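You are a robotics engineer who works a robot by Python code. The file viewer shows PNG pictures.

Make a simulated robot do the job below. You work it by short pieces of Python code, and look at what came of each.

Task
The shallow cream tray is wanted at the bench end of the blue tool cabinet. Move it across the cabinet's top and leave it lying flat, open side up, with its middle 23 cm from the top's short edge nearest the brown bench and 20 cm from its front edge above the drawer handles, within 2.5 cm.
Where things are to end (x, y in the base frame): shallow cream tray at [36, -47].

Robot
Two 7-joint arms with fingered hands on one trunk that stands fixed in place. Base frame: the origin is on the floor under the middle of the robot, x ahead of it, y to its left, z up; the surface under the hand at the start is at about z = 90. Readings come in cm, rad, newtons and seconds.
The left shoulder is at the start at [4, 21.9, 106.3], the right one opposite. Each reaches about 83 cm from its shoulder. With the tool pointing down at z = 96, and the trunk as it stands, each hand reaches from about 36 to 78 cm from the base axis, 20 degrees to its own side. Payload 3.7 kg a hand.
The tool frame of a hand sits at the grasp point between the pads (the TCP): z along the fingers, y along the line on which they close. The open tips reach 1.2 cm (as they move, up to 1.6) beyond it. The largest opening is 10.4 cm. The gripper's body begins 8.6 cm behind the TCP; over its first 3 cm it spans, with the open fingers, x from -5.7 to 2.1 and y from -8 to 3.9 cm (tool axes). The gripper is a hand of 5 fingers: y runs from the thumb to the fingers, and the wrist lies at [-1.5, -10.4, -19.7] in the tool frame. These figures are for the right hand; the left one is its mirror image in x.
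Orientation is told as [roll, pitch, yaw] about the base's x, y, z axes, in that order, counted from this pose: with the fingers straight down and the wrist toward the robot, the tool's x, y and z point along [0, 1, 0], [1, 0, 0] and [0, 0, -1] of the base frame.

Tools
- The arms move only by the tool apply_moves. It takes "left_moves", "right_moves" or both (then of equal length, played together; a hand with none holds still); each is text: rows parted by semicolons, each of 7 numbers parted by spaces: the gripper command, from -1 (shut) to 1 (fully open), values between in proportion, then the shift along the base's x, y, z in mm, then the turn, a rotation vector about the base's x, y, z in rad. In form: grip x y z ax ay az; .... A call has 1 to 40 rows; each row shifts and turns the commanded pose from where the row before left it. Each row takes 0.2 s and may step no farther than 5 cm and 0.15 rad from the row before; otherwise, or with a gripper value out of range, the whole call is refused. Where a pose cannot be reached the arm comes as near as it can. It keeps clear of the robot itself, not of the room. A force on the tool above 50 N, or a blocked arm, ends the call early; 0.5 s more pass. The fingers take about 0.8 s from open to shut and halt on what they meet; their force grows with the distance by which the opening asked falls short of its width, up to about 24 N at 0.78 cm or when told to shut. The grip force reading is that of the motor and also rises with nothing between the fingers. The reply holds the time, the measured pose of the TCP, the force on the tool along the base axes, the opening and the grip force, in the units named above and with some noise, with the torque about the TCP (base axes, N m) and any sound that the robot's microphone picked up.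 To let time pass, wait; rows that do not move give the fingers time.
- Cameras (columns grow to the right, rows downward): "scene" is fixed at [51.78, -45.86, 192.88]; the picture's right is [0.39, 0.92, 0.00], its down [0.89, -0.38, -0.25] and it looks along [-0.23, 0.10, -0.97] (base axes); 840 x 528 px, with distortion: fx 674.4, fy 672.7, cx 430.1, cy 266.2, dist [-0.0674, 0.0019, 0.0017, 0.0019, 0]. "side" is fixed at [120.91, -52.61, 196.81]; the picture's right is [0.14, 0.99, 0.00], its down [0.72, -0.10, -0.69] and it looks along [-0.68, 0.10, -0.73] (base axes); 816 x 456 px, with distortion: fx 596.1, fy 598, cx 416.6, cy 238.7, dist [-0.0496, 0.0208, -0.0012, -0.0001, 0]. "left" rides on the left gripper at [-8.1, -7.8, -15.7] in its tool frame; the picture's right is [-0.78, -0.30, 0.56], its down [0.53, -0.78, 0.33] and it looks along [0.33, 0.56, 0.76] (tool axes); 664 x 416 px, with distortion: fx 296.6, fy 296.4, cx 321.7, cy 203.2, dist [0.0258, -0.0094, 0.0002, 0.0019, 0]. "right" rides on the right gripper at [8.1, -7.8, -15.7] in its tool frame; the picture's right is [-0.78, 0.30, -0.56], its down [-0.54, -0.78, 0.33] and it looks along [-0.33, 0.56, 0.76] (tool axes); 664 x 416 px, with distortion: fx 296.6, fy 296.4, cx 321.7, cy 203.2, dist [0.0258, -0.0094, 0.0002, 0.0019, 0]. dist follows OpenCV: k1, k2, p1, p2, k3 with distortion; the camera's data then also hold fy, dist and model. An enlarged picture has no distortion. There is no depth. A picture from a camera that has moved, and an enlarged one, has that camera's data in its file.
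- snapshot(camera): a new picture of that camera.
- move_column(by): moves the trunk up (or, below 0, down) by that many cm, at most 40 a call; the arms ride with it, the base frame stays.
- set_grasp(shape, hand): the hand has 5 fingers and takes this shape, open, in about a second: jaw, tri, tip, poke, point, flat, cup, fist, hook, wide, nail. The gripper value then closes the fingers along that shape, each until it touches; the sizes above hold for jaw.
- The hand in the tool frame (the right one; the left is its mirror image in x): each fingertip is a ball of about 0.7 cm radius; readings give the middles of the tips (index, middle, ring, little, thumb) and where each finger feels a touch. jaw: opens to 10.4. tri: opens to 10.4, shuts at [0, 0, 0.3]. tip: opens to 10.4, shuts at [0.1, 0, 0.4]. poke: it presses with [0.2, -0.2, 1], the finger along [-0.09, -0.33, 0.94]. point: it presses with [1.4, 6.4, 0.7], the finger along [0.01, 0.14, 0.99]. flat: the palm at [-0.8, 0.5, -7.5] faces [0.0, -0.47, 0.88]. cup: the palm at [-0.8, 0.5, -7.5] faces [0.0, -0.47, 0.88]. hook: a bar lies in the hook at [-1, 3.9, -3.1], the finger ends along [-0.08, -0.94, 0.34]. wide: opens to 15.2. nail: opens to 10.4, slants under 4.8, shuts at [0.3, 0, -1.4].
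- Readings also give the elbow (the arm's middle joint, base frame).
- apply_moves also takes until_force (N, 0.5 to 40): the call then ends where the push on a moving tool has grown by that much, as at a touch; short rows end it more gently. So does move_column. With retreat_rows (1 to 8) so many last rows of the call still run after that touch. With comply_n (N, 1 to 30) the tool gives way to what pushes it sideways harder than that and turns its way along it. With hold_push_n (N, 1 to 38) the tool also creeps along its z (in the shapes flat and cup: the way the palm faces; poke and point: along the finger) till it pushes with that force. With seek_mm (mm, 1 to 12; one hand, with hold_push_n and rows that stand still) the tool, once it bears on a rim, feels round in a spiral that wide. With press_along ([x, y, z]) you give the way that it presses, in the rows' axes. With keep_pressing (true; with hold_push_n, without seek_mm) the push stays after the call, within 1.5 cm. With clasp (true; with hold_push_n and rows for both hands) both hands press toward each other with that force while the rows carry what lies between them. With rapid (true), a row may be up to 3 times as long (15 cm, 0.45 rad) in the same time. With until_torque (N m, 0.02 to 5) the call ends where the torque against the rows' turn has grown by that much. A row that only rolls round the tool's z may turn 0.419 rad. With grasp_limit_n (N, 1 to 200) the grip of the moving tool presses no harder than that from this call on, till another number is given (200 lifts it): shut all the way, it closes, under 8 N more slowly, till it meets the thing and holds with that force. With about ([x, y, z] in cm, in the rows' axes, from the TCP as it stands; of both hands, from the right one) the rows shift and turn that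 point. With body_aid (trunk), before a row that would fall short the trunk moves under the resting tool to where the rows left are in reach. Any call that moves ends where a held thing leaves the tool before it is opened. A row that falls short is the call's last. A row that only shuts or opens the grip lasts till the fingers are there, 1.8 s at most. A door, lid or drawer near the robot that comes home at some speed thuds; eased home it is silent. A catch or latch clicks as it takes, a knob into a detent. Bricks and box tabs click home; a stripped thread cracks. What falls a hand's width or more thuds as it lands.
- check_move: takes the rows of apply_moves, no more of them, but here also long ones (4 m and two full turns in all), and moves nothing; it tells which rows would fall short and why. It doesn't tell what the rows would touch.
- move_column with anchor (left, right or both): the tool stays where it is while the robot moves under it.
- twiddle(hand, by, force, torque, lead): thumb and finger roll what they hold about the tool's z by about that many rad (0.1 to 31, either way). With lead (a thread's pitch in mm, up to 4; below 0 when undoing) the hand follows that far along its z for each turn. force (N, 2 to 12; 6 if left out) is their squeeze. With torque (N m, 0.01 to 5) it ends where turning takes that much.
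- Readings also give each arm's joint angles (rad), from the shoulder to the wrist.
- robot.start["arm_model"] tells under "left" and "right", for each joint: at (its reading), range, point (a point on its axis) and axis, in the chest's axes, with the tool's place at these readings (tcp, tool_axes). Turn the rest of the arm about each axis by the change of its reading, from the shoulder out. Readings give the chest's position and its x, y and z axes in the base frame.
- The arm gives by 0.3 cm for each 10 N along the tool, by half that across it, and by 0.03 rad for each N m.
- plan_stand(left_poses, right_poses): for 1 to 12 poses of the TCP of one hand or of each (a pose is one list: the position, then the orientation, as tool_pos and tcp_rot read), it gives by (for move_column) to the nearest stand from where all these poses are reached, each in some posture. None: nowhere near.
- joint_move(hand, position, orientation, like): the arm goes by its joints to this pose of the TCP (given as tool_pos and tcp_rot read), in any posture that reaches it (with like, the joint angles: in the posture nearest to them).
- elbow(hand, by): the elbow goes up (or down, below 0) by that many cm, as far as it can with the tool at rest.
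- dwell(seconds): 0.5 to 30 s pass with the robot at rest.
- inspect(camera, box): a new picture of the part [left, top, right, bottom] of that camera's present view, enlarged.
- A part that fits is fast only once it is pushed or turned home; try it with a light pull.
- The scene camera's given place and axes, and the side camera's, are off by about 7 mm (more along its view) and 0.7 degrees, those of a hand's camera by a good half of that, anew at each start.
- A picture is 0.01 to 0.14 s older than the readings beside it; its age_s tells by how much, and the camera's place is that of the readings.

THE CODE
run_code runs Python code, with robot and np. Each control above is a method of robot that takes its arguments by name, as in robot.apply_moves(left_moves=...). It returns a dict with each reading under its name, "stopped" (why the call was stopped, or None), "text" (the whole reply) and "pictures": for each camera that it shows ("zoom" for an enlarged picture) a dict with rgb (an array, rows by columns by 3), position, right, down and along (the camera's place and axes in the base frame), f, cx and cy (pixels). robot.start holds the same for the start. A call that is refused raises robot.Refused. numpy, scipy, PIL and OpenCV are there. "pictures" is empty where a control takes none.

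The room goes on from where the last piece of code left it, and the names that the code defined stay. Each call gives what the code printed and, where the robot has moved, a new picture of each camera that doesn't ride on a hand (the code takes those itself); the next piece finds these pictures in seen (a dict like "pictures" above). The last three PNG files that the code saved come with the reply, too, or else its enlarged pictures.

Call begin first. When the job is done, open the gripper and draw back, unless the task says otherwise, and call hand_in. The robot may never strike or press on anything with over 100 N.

Request:
begin()

```text
The code runs in /workdir/runs/start0.
time: 0.0
left_tool_pos: [44.53, -7.61, 112.48]
left_tcp_rot: [0.0, 0.001, 0.002]
left_contact_force: [0.4, 0.0, -0.5]
left_torque: [0.03, 0.02, 0.01]
left_width: 10.36
left_gripper_force: 0.1
left_shape: jaw
left_fingertips: [[-0.65, 5.76, 0.28], [1.18, 5.86, 0.39], [2.76, 6.0, 0.01], [4.27, 5.74, -1.85], [0.03, -5.9, 0.15]]
left_joint angles: [2.164, 0.07, -1.417, 1.44, 1.501, -1.712, 1.365]
left_elbow: [30.16, 22.12, 123.92]
right_tool_pos: [29.51, -39.34, 111.63]
right_tcp_rot: [-0.001, 0.001, 0.0]
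right_contact_force: [0.2, 0.9, 0.1]
right_torque: [0.0, 0.01, 0.02]
right_width: 10.37
right_gripper_force: 0.0
right_shape: jaw
right_fingertips: [[0.64, 5.75, 0.29], [-1.01, 5.91, 0.44], [-2.84, 5.88, -0.01], [-4.28, 5.65, -1.94], [0.01, -5.93, 0.22]]
right_joint angles: [0.827, 1.951, -0.045, 2.065, 1.967, -1.52, 0.438]
right_elbow: [-3.23, -51.64, 115.54]
trunk travel left (down, up): [-30.0, 17.1]
chest position: [0.05, -0.19, 106.27]
chest axes: [[1.0, 0.0002, -0.0003], [-0.0002, 1.0, 0.0022], [0.0003, -0.0022, 1.0]]
at 0 s; pictures: scene, side
```

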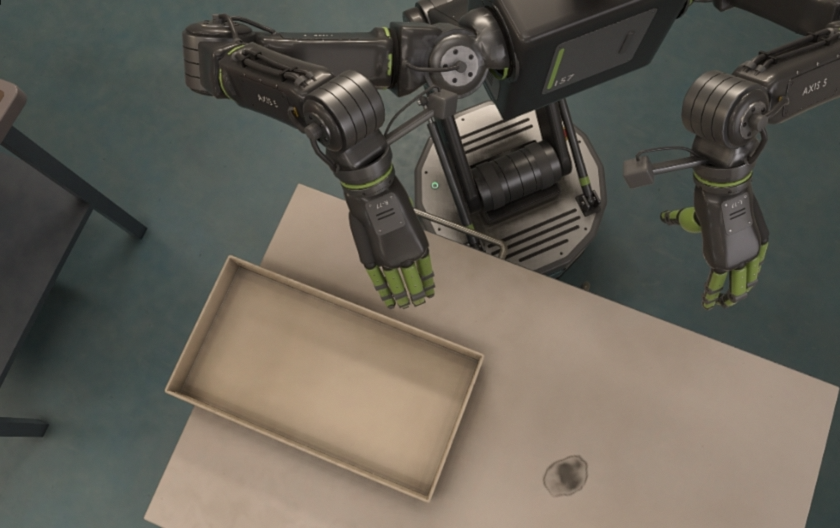

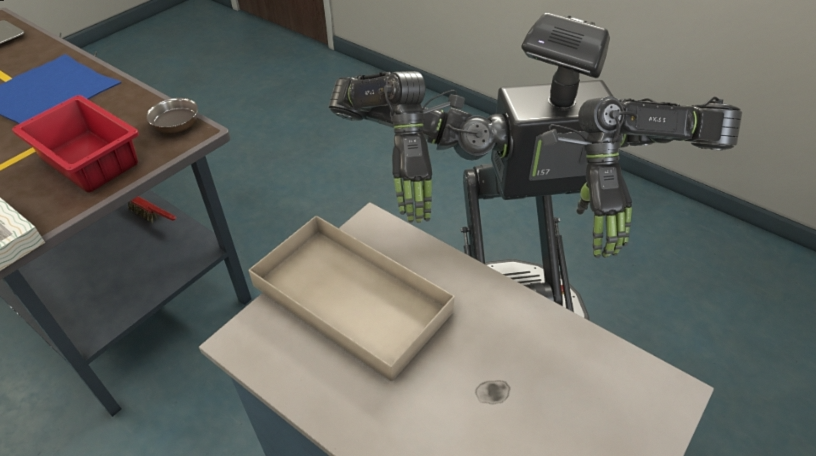

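```python
import numpy as np, cv2
from PIL import Image
S=robot.start
print(S.keys())
for c,p in S['pictures'].items():
    print(c,{k:v for k,v in p.items() if k!='rgb'})
print(S['arm_model'])
Image.fromarray(S['pictures']['scene']['rgb']).resize((1680,1056),Image.LANCZOS).save('scene2.png')
Image.fromarray(S['pictures']['side']['rgb']).resize((1632,912),Image.LANCZOS).save('side2.png')
```

```text
dict_keys(['stopped', 'text', 'time', 'left_tool_pos', 'left_tcp_rot', 'left_contact_force', 'left_torque', 'left_width', 'left_gripper_force', 'left_shape', 'left_fingertips', 'left_joint angles', 'left_elbow', 'right_tool_pos', 'right_tcp_rot', 'right_contact_force', 'right_torque', 'right_width', 'right_gripper_force', 'right_shape', 'right_fingertips', 'right_joint angles', 'right_elbow', 'trunk travel left (down, up)', 'chest position', 'chest axes', 'pictures', 'arm_model'])
scene {'position': array([ 51.78, -45.86, 192.88]), 'right': array([0.3925, 0.9198, 0.    ]), 'down': array([ 0.8913, -0.3803, -0.2469]), 'along': array([-0.2271,  0.0969, -0.969 ]), 'f': 674.4, 'cx': 430.1, 'cy': 266.2, 'fy': 672.7, 'dist': array([-0.0674,  0.0019,  0.0017,  0.0019,  0.    ]), 'model': 'radial', 'age_s': 0.11}
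right {'position': array([ 21.6 , -31.26, 127.28]), 'right': array([ 0.2965, -0.7761,  0.5566]), 'down': array([-0.7765, -0.5352, -0.3326]), 'along': array([ 0.556 , -0.3336, -0.7613]), 'f': 296.6, 'cx': 321.7, 'cy': 203.2, 'fy': 296.4, 'dist': array([ 0.0258, -0.0094,  0.0002,  0.0019,  0.    ]), 'model': 'radial', 'age_s': 0.113}
left {'position': array([ 36.86, -15.6 , 128.13]), 'right': array([-0.2945, -0.7766, -0.5568]), 'down': array([-0.7786,  0.5329, -0.3315]), 'along': array([ 0.5542,  0.3359, -0.7616]), 'f': 296.6, 'cx': 321.7, 'cy': 203.2, 'fy': 296.4, 'dist': array([ 0.0258, -0.0094,  0.0002,  0.0019,  0.    ]), 'model': 'radial', 'age_s': 0.131}
side {'position': array([120.91, -52.61, 196.81]), 'right': array([0.143 , 0.9897, 0.    ]), 'down': array([ 0.7184, -0.1038, -0.6879]), 'along': array([-0.6808,  0.0983, -0.7258]), 'f': 596.1, 'cx': 416.6, 'cy': 238.7, 'fy': 598.0, 'dist': array([-0.0496,  0.0208, -0.0012, -0.0001,  0.    ]), 'model': 'radial', 'age_s': 0.128}
{'left': {'at': [2.16491, 0.06912, -1.41721, 1.44077, 1.50011, -1.71199, 1.36537], 'range': [[-1.15192, 2.96706], [-0.40143, 2.56563], [-2.56563, 2.56563], [0.03491, 2.51327], [-2.86234, 2.86234], [-2.00713, 2.00713], [-3.00197, 3.00197]], 'point': [[3.97, 15.3, 0.03], [3.97, 22.15, 0.01], [11.83, 22.82, 5.33], [30.13, 22.4, 18.06], [32.5, 13.73, 21.36], [34.06, -5.55, 26.1], [37.37, -5.56, 21.71]], 'axis': [[0.0, -1.0, 0.0022], [-0.56, 0.0018, 0.8285], [-0.8265, -0.0702, -0.5585], [0.5622, -0.1545, -0.8125], [-0.0782, 0.9681, -0.2382], [-0.7816, -0.2079, -0.5882], [-0.6017, 0.0025, 0.7987]], 'slides': [False, False, False, False, False, False, False], 'tcp': [44.51, -7.11, 6.38], 'tool_axes': [[-0.0017, 1.0, -0.0043], [1.0, 0.0017, -0.0001], [-0.0001, -0.0043, -1.0]]}, 'right': {'at': [0.82729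, 1.95058, -0.0459, 2.06455, 1.96751, -1.52088, 0.43843], 'range': [[-1.15192, 2.96706], [-0.40143, 2.56563], [-2.56563, 2.56563], [0.03491, 2.51327], [-2.86234, 2.86234], [-2.00713, 2.00713], [-3.00197, 3.00197]], 'point': [[3.97, -14.83, 0.09], [3.97, -21.68, 0.11], [1.37, -30.51, 2.51], [-3.28, -51.15, 9.54], [3.96, -48.81, 15.37], [18.93, -40.32, 25.37], [22.24, -40.34, 20.98]], 'axis': [[0.0, -1.0, 0.0022], [-0.6766, -0.0016, -0.7363], [-0.273, -0.9282, 0.2529], [-0.6521, 0.3719, 0.6607], [0.7522, 0.4263, 0.5025], [0.3394, -0.9043, 0.2591], [0.6017, -0.003, -0.7987]], 'slides': [False, False, False, False, False, False, False], 'tcp': [29.38, -38.9, 5.64], 'tool_axes': [[-0.0003, 1.0, -0.004], [1.0, 0.0003, -0.0001], [-0.0001, -0.004, -1.0]]}}
at 0 s; pictures: scene2.png, side2.png
```

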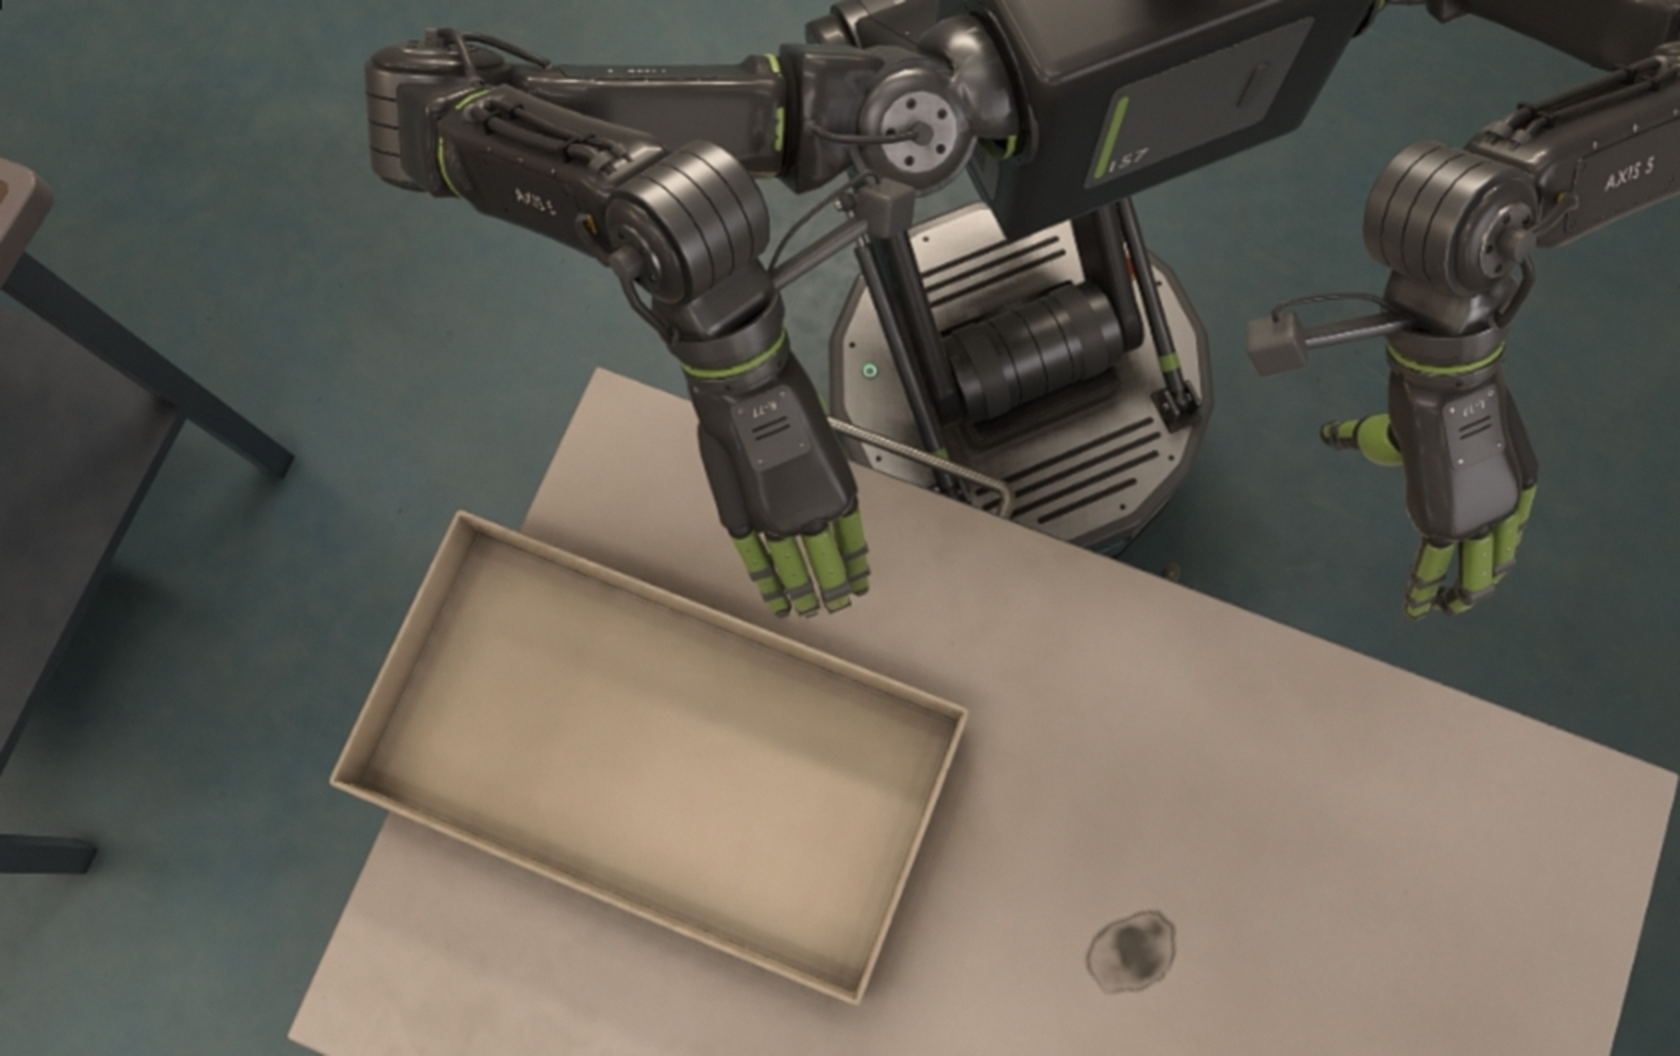

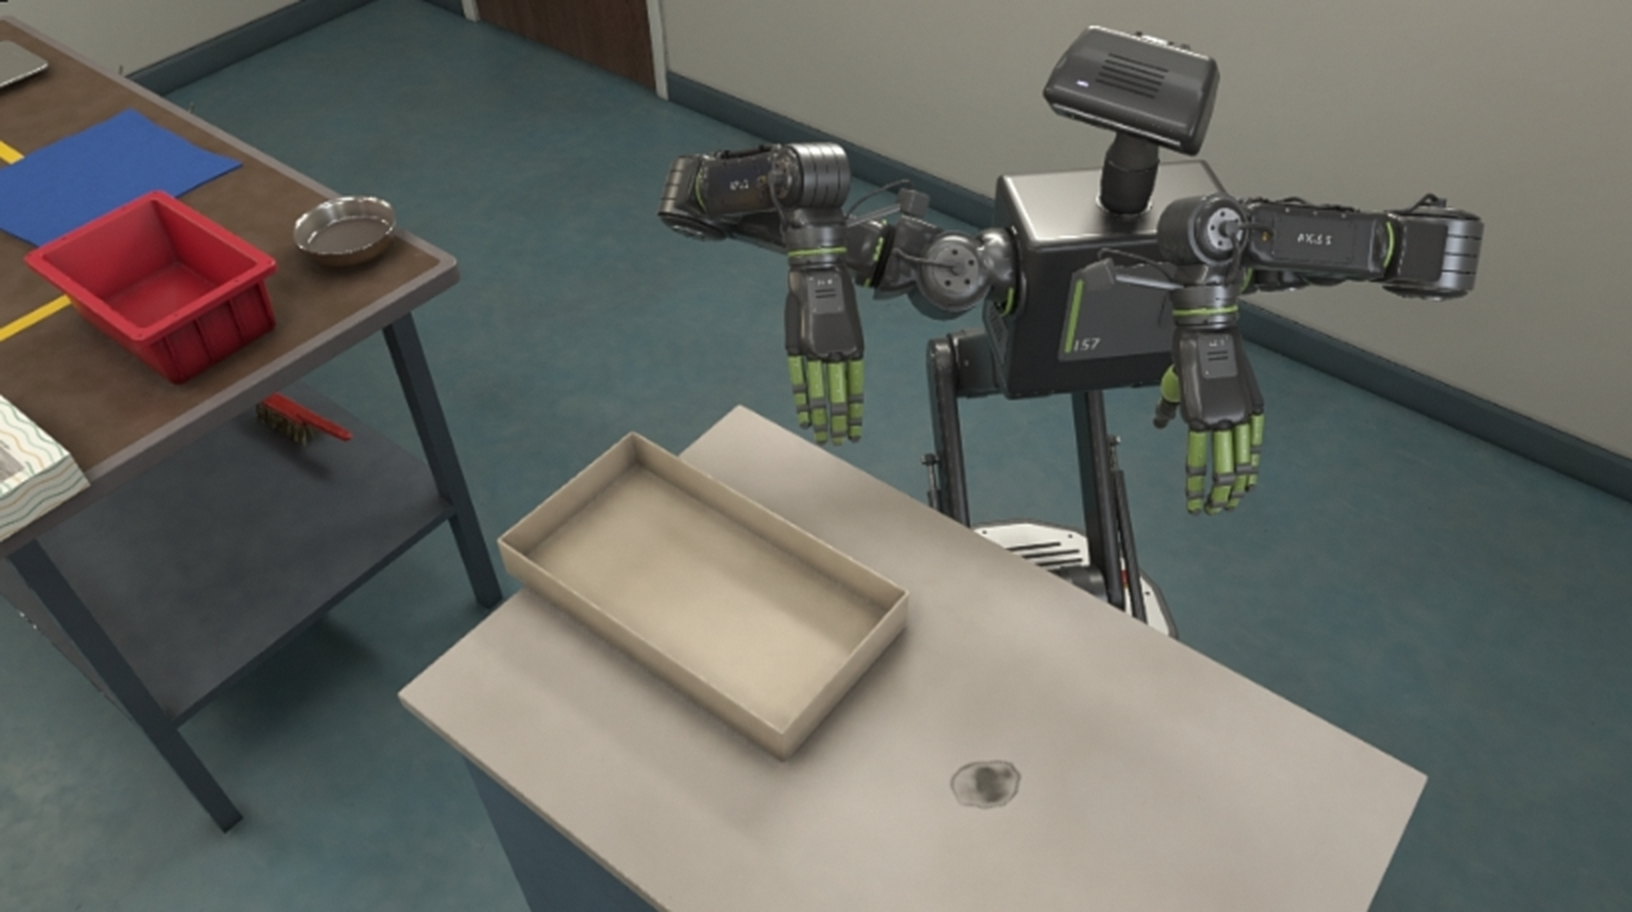

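```python
def ray(p,u,v):
    K=np.array([[p['f'],0,p['cx']],[0,p.get('fy',p['f']),p['cy']],[0,0,1.]])
    d=np.array(p.get('dist',np.zeros(5)),float)
    n=cv2.undistortPoints(np.array([[[u,v]]],float),K,d)[0,0]
    r=n[0]*np.array(p['right'])+n[1]*np.array(p['down'])+np.array(p['along'])
    return np.array(p['position'],float),r/np.linalg.norm(r)
def onz(p,u,v,z):
    o,r=ray(p,u,v); return o+r*(z-o[2])/r[2]
def tri(obs):
    A=np.zeros((3,3));b=np.zeros(3);R=[]
    for p,u,v in obs:
        o,r=ray(p,u,v);M=np.eye(3)-np.outer(r,r);A+=M;b+=M@o;R.append((o,M))
    x=np.linalg.solve(A,b)
    return x,[float(np.linalg.norm(M@(x-o))) for o,M in R]
def proj(p,X):
    K=np.array([[p['f'],0,p['cx']],[0,p.get('fy',p['f']),p['cy']],[0,0,1.]])
    d=np.array(p.get('dist',np.zeros(5)),float)
    R=np.array([p['right'],p['down'],p['along']])
    Xc=(np.atleast_2d(X)-p['position'])@R.T
    return cv2.projectPoints(Xc,np.zeros(3),np.zeros(3),K,d)[0][:,0]
np.set_printoptions(precision=2,suppress=True)
sc=S['pictures']['scene'];sd=S['pictures']['side']
h=lambda u:(u-0.5)/2
pts={'topFR':((598,367),(740,404)),'topBR':((288,1036),(398,694)),'topFL':((1679,774),(1427,777)),
'trayFR':((461,511),(633,432)),'trayBR':((331,780),(498,541)),'trayBL':((859,1002),(783,735)),'trayFL':((968,711),(909,594)),'stain':((1132,952),(986,784))}
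P={}
for k,(a,b) in pts.items():
    x,e=tri([(sc,h(a[0]),h(a[1])),(sd,h(b[0]),h(b[1]))]);P[k]=x;print(k,x,e, onz(sc,h(a[0]),h(a[1]),90),onz(sd,h(b[0]),h(b[1]),90))
robot.inspect(camera='side',box=[230,195,470,395])
Image.fromarray(S['pictures']['right']['rgb']).save('r.png')
Image.fromarray(S['pictures']['left']['rgb']).save('l.png')
z=robot.inspect(camera='side',box=[230,195,470,395])['pictures']['zoom']
Image.fromarray(z['rgb']).save('z.png')
```

```text
topFR [  7.   -49.11  91.26] [0.6625815907422655, 0.662581590742249] [  6.34 -49.81  90.  ] [  5.79 -48.4   90.  ]
topBR [ 46.37 -88.2   91.68] [0.33738105668676277, 0.33738105668676016] [ 46.23 -89.27  90.  ] [ 45.32 -88.41  90.  ]
topFL [70.15 15.37 89.45] [0.1399150291715959, 0.13991502917158213] [70.04 14.89 90.  ] [70.39 15.19 90.  ]
trayFR [ 16.22 -62.35  97.03] [0.5404984671596589, 0.5404984671596743] [ 13.5  -64.15  90.  ] [  9.05 -62.47  90.  ]
trayBR [ 31.29 -77.55  97.01] [0.44894802416865875, 0.4489480241686938] [ 29.7  -80.37  90.  ] [ 25.2  -78.81  90.  ]
trayBL [ 59.61 -49.03  96.15] [0.3067008970816344, 0.30670089708162407] [ 60.07 -49.56  90.  ] [ 55.91 -48.49  90.  ]
trayFL [ 44.29 -33.85  95.92] [0.42403486285368314, 0.4240348628536725] [ 43.79 -33.56  90.  ] [ 39.8  -32.29  90.  ]
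stain [ 64.71 -29.55  90.59] [0.30101750829963325, 0.30101750829963536] [ 64.75 -29.76  90.  ] [ 64.39 -29.11  90.  ]
at 0 s; pictures: r.png, l.png, z.png
```

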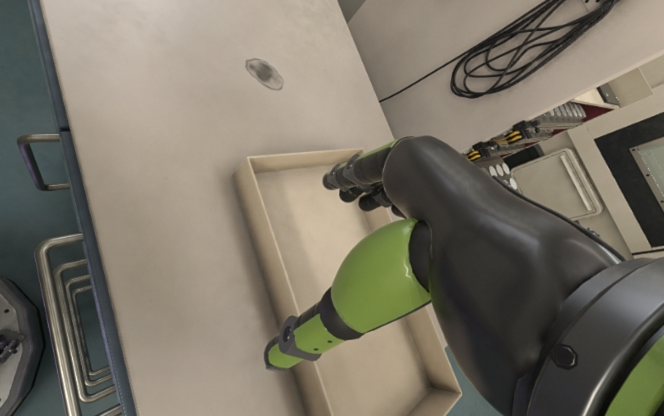

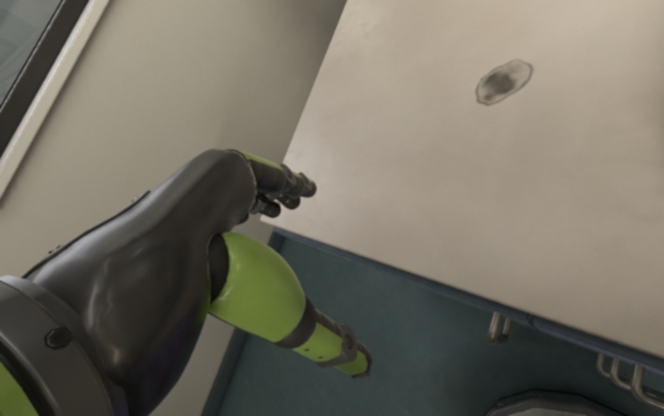

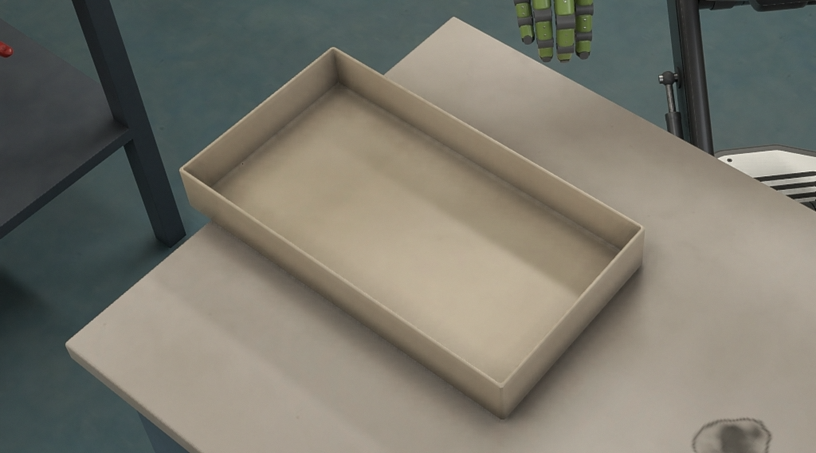

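```python
L=S['pictures']['left'];Rr=S['pictures']['right']
for uv in [(228,400),(262,300),(213,400)]: print('floor L',onz(L,*uv,0))
print('top FL from left cam',onz(L,260,220,90),'stain',onz(L,504,82,90),onz(Rr,265,73,90))
print('stain tri',tri([(L,504,82),(Rr,265,73)]),tri([(L,504,82),(Rr,265,73),(sc,565.7,475.7),(sd,492.7,391.7)]))
print('trayFL',tri([(Rr,248,157),(sc,483.7,355.2),(sd,454.2,296.7)]))
print('trayBR',tri([(Rr,461,393),(sc,165.2,389.7),(sd,248.7,270.2)]))
for uv in [(33,0),(70,130),(136,410)]: print('front edge R',onz(Rr,*uv,90))
print(robot.check_move(left_moves='1 0 130 0 0 0 0')['text'])
print(robot.check_move(right_moves='1 75 -15 0 0 0 -0.785; 1 0 0 -185 0 0 0; 1 0 90 0 0 0 0; 1 0 0 150 0 0 0')['text'])
```

```text
floor L [ 58.34 132.43   0.  ]
floor L [97.72 96.95  0.  ]
floor L [ 61.57 144.14   0.  ]
top FL from left cam [69.64 14.67 90.  ] stain [ 64.13 -29.41  90.  ] [ 64.92 -28.76  90.  ]
stain tri (array([ 63.  , -28.85,  91.62]), [0.030202846211761756, 0.030202846211764382]) (array([ 64.49, -29.28,  90.1 ]), [0.3905869483859357, 0.5484121191536201, 0.5420259190541683, 0.14540600036107962])
trayFL (array([ 44.16, -33.67,  95.61]), [0.2653887392837927, 0.5616072392653904, 0.30790488587195225])
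trayBR (array([ 30.65, -77.81,  95.54]), [0.4486365411379773, 0.7218545435463929, 0.5455788108864156])
front edge R [49.27 -4.29 90.  ]
front edge R [ 37.72 -16.65  90.  ]
front edge R [ 17.07 -37.44  90.  ]
every row is in reach
left fingertips at the last pose, as now bent (base frame): [[50.3, 4.9, 112.3], [50.4, 6.6, 112.2], [50.5, 8.3, 112.6], [50.2, 9.8, 114.5], [38.6, 5.5, 112.4]]
every row is in reach
right fingertips at the last pose, as now bent (base frame): [[41.5, -35.4, 107.9], [40.3, -36.7, 107.8], [39.1, -37.9, 108.2], [37.9, -38.8, 110.1], [32.7, -27.6, 108.0]]
at 0 s; pictures: scene, side
```

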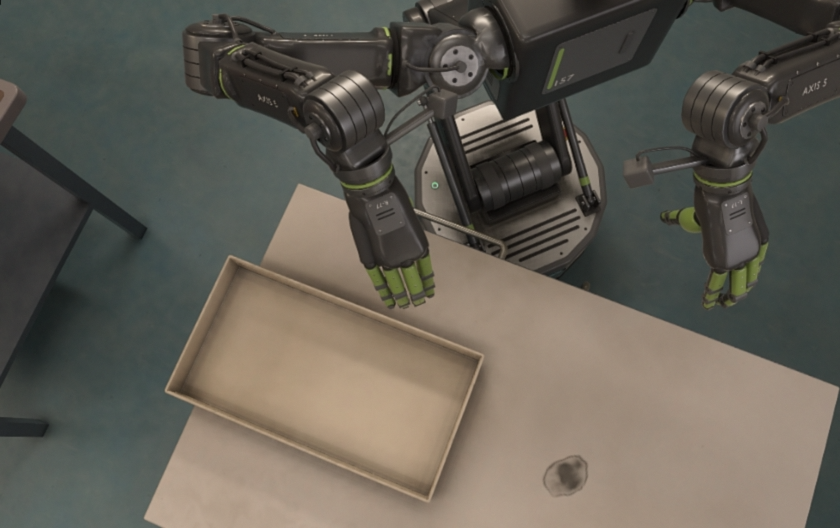

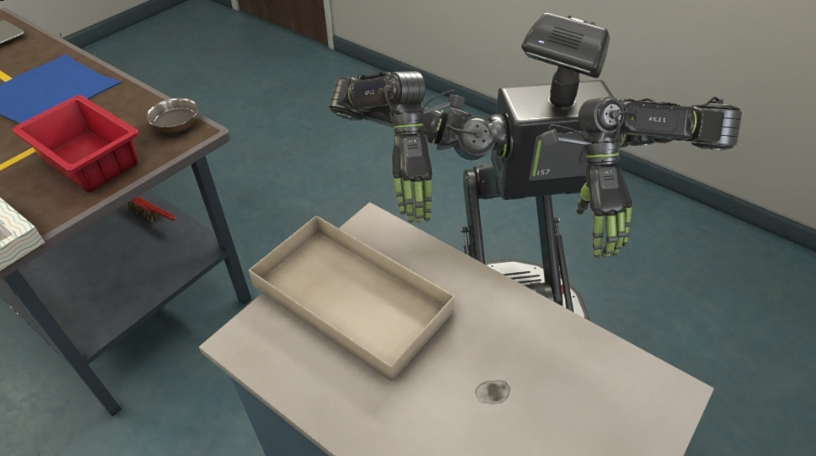

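```python
def rows(g,d,rot=(0,0,0),n=1):
    d=np.array(d,float)*10/n; r=np.array(rot,float)/n
    return '; '.join(['%.3f %.2f %.2f %.2f %.4f %.4f %.4f'%(g,*d,*r)]*n)
def show(r,h='right'):
    print('stopped',r['stopped'],'t',r['time'])
    for k in ['tool_pos','tcp_rot','contact_force','torque','width','gripper_force','elbow']:
        print(' ',k,r[h+'_'+k])
    for l in r['text'].split('\n'):
        if 'touch' in l or 'sound' in l or 'heard' in l: print('  ',l)
r=robot.apply_moves(left_moves=rows(1,(0,14,0),n=8));show(r,'left')
cur=np.array(r['right_tool_pos'])
r=robot.apply_moves(right_moves=rows(0.2,np.array([37.1,-40.8,104])-cur,(0,0,-0.78),n=12));show(r)
print(r['text'])
R1=robot.snapshot(camera='right')['pictures']['right'];Image.fromarray(R1['rgb']).resize((1328,832),Image.LANCZOS).save('r.png')
```

```text
stopped None t 2.9
  tool_pos [44.49, 6.46, 112.71]
  tcp_rot [0.002, 0.001, 0.002]
  contact_force [-0.1, 0.4, -0.2]
  torque [0.01, 0.0, 0.0]
  width 10.36
  gripper_force 0.0
  elbow [28.32, 35.22, 122.09]
stopped None t 6.1
  tool_pos [37.16, -40.59, 104.2]
  tcp_rot [-0.002, 0.002, -0.773]
  contact_force [-0.7, 0.8, 0.5]
  torque [0.02, -0.01, 0.02]
  width 6.18
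  gripper_force 0.0
  elbow [2.07, -47.15, 125.62]
time: 6.1
left_tool_pos: [44.4, 6.59, 112.57]
left_tcp_rot: [0.002, 0.003, 0.002]
left_contact_force: [0.2, 0.7, -0.1]
left_torque: [-0.02, 0.0, 0.0]
left_width: 10.36
left_gripper_force: 0.1
left_shape: jaw
left_fingertips: [[-0.65, 5.76, 0.28], [1.18, 5.86, 0.39], [2.76, 6.0, 0.01], [4.27, 5.74, -1.85], [0.03, -5.9, 0.15]]
left_joint angles: [2.135, 0.487, -1.372, 1.758, 1.529, -1.742, 1.26]
left_elbow: [28.49, 35.09, 122.05]
right_tool_pos: [37.16, -40.59, 104.2]
right_tcp_rot: [-0.002, 0.002, -0.773]
right_contact_force: [-0.7, 0.8, 0.5]
right_torque: [0.02, -0.01, 0.02]
right_width: 6.18
right_gripper_force: 0.0
right_shape: jaw
right_fingertips: [[0.55, 3.72, 0.39], [-1.07, 3.89, 0.39], [-2.69, 3.92, -0.02], [-4.18, 3.84, -1.04], [0.03, -3.92, 0.35]]
right_joint angles: [0.195, 2.213, 0.098, 2.145, 1.632, -1.326, 1.391]
right_elbow: [2.07, -47.15, 125.62]
right joints allow a turn about the tool's z of: [2.094, -3.84]
trunk travel left (down, up): [-30.0, 17.1]
chest position: [0.0, -0.18, 106.18]
chest axes: [[1.0, 0.0, -0.0007], [0.0, 1.0, 0.0011], [0.0007, -0.0011, 1.0]]
at 6 s; pictures: scene, side, r.png
```

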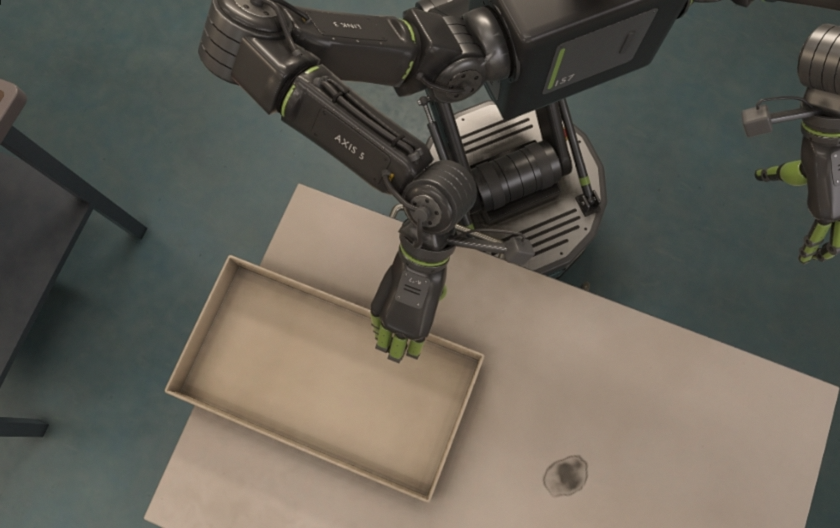

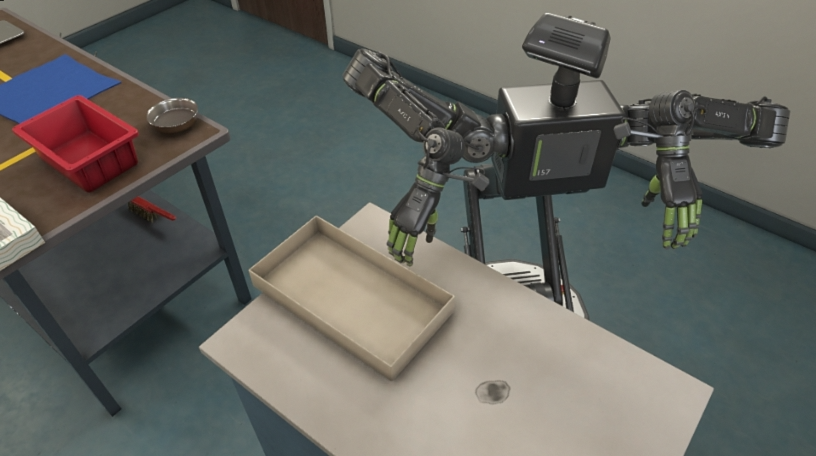

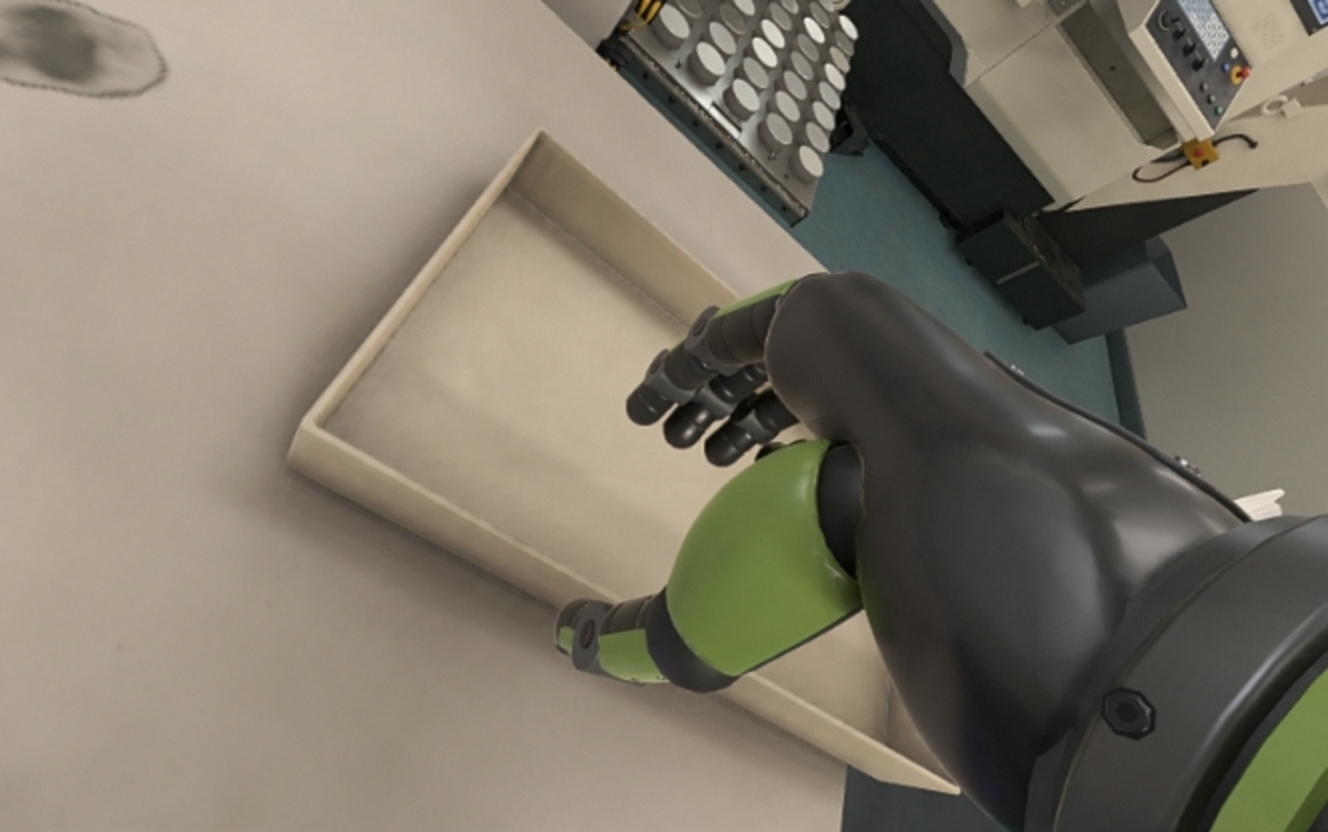

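```python
print('FL',tri([(Rr,248,157),(sc,483.7,355.2),(sd,454.2,296.7),(R1,h(304),h(421))]),onz(R1,h(304),h(421),95.5))
print('BL',tri([(sc,h(859),h(1002)),(sd,h(783),h(735)),(R1,h(540),h(128))]),onz(R1,h(540),h(128),95.5))
print('FR',tri([(sc,h(461),h(511)),(sd,h(633),h(432)),(R1,h(960),h(794))]),onz(R1,h(960),h(794),95.5))
print('FL foot',onz(R1,h(287),h(462),90),onz(Rr,233,175,90))
print('rim mid',onz(R1,h(600),h(594),95.5))
print('short edge',onz(R1,h(846),h(770),90),onz(R1,h(841),h(828),90))
print('back edge',onz(R1,h(545),h(2),90),onz(R1,h(825),h(268),90))
```

```text
FL (array([ 44.24, -33.68,  95.69]), [0.30210219765148616, 0.5646126462083516, 0.3016921858519569, 0.1960192460811028]) [ 44.5  -33.71  95.5 ]
BL (array([ 59.53, -48.99,  95.8 ]), [0.36186464629891796, 0.28996834675336775, 0.10223987033729902]) [ 59.74 -49.11  95.5 ]
FR (array([ 15.52, -62.44,  95.81]), [0.6850476591327384, 0.5899753032885082, 0.26861319281315943]) [ 15.49 -62.42  95.5 ]
FL foot [ 44.4  -33.63  90.  ] [ 44.12 -33.37  90.  ]
rim mid [ 34.33 -43.44  95.5 ]
short edge [ 17.47 -59.78  90.  ] [ 15.2  -57.59  90.  ]
back edge [ 77.08 -58.24  90.  ] [ 53.3  -81.29  90.  ]
at 6 s; pictures: none, as the robot has not moved
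```

```python
cur=np.array(r['right_tool_pos'])
r=robot.apply_moves(right_moves=rows(0.0,np.array([37.25,-40.95,93.0])-cur,(0,0,-0.01),n=14),until_force=5);show(r)
R2=robot.snapshot(camera='right')['pictures']['right'];Image.fromarray(R2['rgb']).resize((1328,832),Image.LANCZOS).save('r.png')
z=robot.inspect(camera='side',box=[300,180,500,330])['pictures']['zoom'];Image.fromarray(z['rgb']).save('z.png')
```

```text
stopped None t 11.1
  tool_pos [37.26, -41.22, 92.92]
  tcp_rot [0.001, 0.0, -0.786]
  contact_force [-0.3, 0.0, 0.3]
  torque [0.03, -0.03, -0.01]
  width 5.15
  gripper_force 0.0
  elbow [5.05, -49.66, 121.85]
at 11 s; pictures: scene, side, r.png, z.png
```

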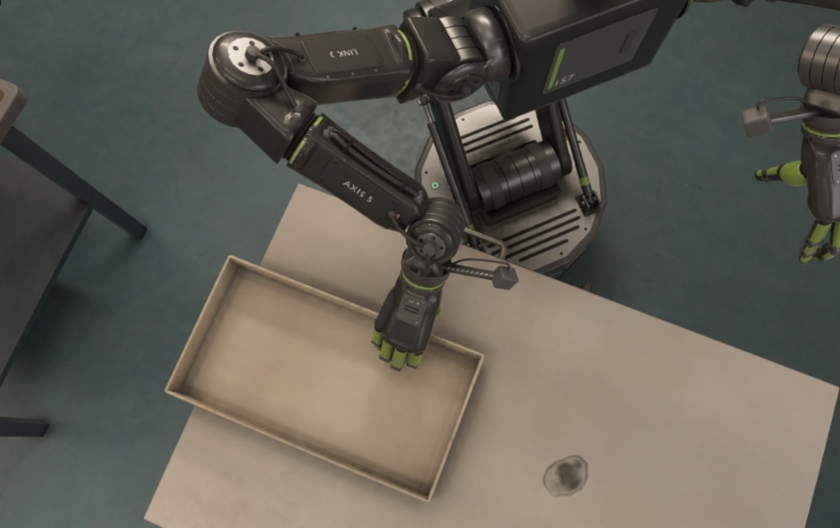

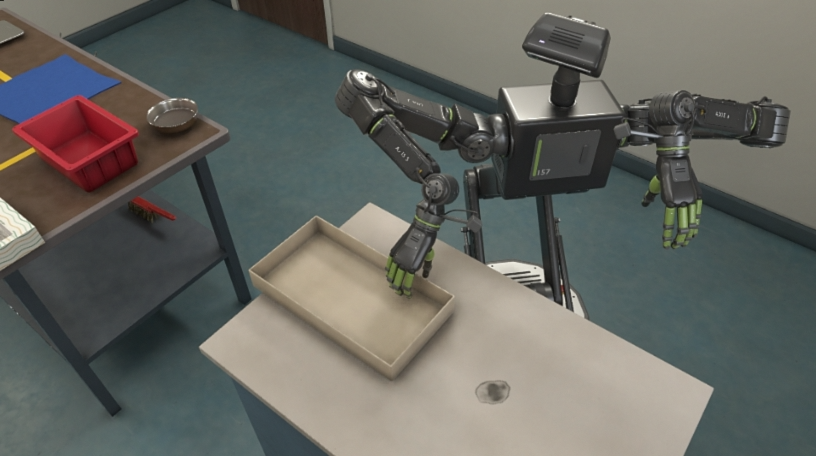

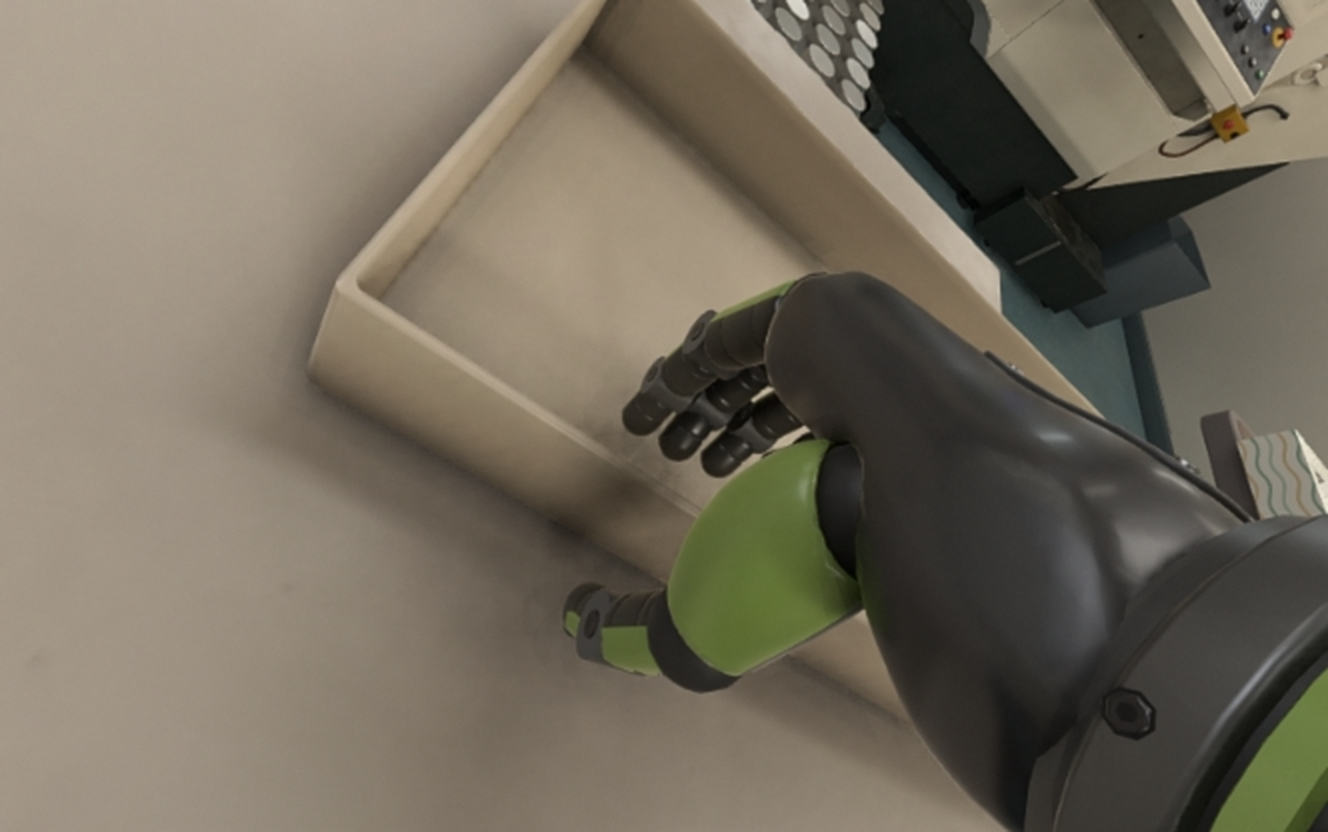

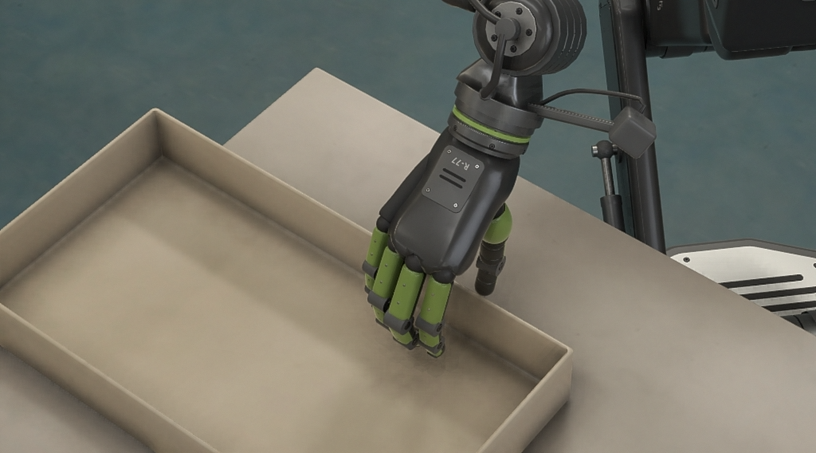

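```python
print('rim',onz(R2,h(600),h(450),95.7),onz(R2,h(340),h(283),95.7))
g=[-0.2,-0.4,-0.6,-0.75,-0.85,-1,-1,-1]
r=robot.apply_moves(right_moves='; '.join('%.2f 0 0 0 0 0 0'%x for x in g),grasp_limit_n=15);show(r)
print(r['text'])
R3=robot.snapshot(camera='right')['pictures']['right'];Image.fromarray(R3['rgb']).resize((1328,832),Image.LANCZOS).save('r.png')
```

```text
rim [ 39.23 -38.77  95.7 ] [ 44.37 -33.68  95.7 ]
stopped None t 14.6
  tool_pos [37.28, -41.27, 92.97]
  tcp_rot [0.003, 0.001, -0.785]
  contact_force [0.3, -0.3, 0.1]
  torque [0.01, -0.03, 0.02]
  width 0.57
  gripper_force 15.3
  elbow [5.03, -49.94, 122.23]
   right_touch: [[0.65, 0.46, 0.3], [-1.06, 0.29, 0.26], [-2.76, 0.26, 0.03], [-4.28, 0.25, -1.16], [0.12, -0.11, 0.11]]
time: 14.6
left_tool_pos: [44.42, 6.57, 112.55]
left_tcp_rot: [0.002, 0.003, 0.002]
left_contact_force: [0.1, 0.0, -0.1]
left_mean force: [0.03, 0.15, 0.07]
left_torque: [-0.01, -0.03, -0.01]
left_width: 10.36
left_gripper_force: 0.0
left_shape: jaw
left_fingertips: [[-0.65, 5.76, 0.28], [1.18, 5.86, 0.39], [2.76, 6.0, 0.01], [4.27, 5.74, -1.85], [0.03, -5.9, 0.15]]
left_joint angles: [2.133, 0.489, -1.374, 1.759, 1.527, -1.742, 1.262]
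left_elbow: [28.39, 35.05, 122.08]
right_tool_pos: [37.28, -41.27, 92.97]
right_tcp_rot: [0.003, 0.001, -0.785]
right_contact_force: [0.3, -0.3, 0.1]
right_mean force: [0.07, 0.19, 0.05]
right_torque: [0.01, -0.03, 0.02]
right_width: 0.57
right_gripper_force: 15.3
right_shape: jaw
right_fingertips: [[0.7, 0.76, 0.27], [-1.19, 0.94, 0.32], [-2.72, 0.95, -0.05], [-4.33, 0.83, -1.26], [0.07, -0.54, 0.14]]
right_touch: [[0.65, 0.46, 0.3], [-1.06, 0.29, 0.26], [-2.76, 0.26, 0.03], [-4.28, 0.25, -1.16], [0.12, -0.11, 0.11]]
right_joint angles: [0.059, 2.087, -0.08, 2.302, 1.272, -1.203, 1.66]
right_elbow: [5.03, -49.94, 122.23]
right joints allow a turn about the tool's z of: [1.92, -2.793]
trunk travel left (down, up): [-30.0, 17.1]
chest position: [0.16, -0.07, 106.2]
chest axes: [[1.0, 0.0, -0.0009], [0.0, 1.0, 0.0014], [0.0009, -0.0014, 1.0]]
at 15 s; pictures: scene, side, r.png
```

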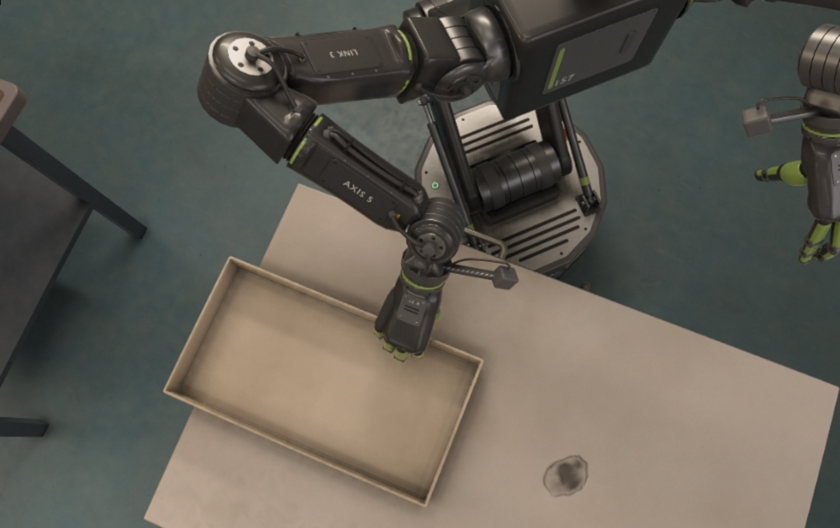

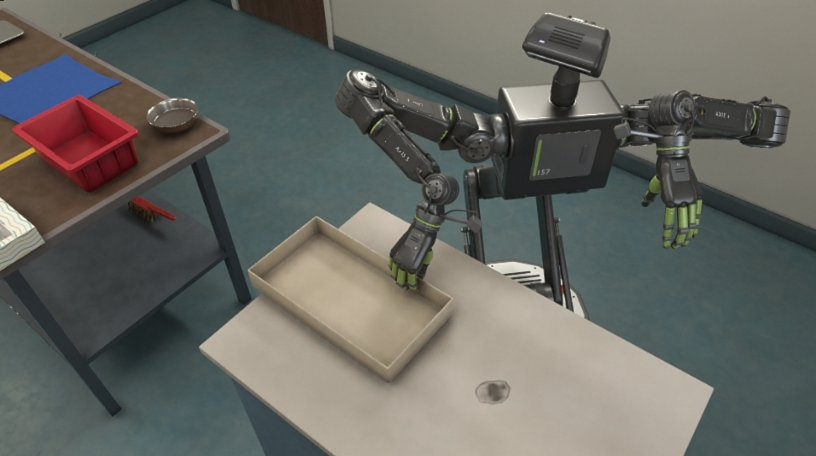

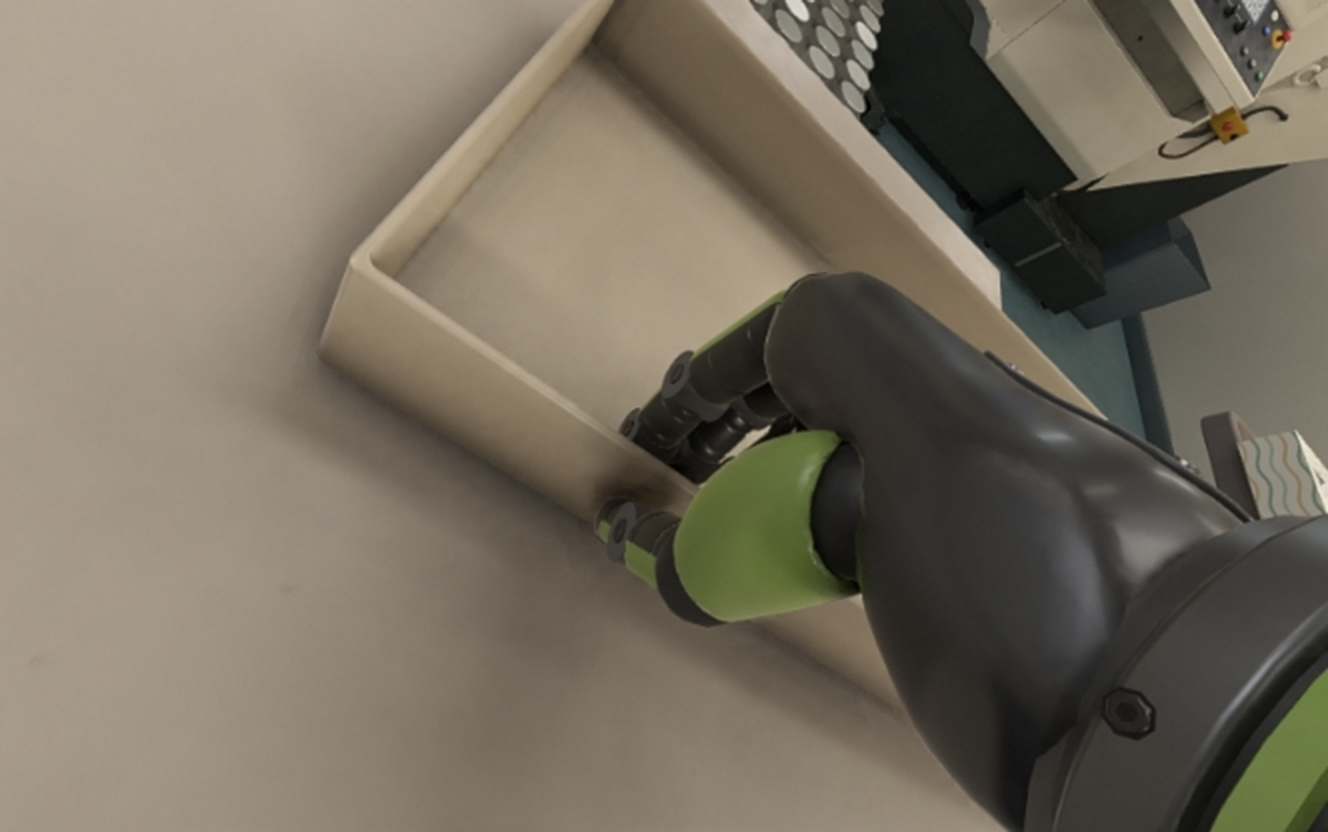

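```python
r=robot.apply_moves(right_moves=rows(-1,(-0.6,4.0,0.1),(0,0,0.01),n=10),until_force=15);show(r)
R4=robot.snapshot(camera='right')['pictures']['right'];Image.fromarray(R4['rgb']).resize((1328,832),Image.LANCZOS).save('r.png')
```

```text
stopped None t 17.0
  tool_pos [36.59, -36.96, 92.89]
  tcp_rot [0.001, 0.0, -0.777]
  contact_force [0.4, -2.3, 0.3]
  torque [-0.02, -0.01, 0.04]
  width 0.51
  gripper_force 15.0
  elbow [7.16, -48.68, 123.62]
   right_touch: [[0.55, 0.31, 0.27], [-1.06, 0.34, 0.32], [-2.71, 0.31, 0.04], [-4.21, 0.1, -1.2], [0.06, -0.14, 0.09]]
at 17 s; pictures: scene, side, r.png
```

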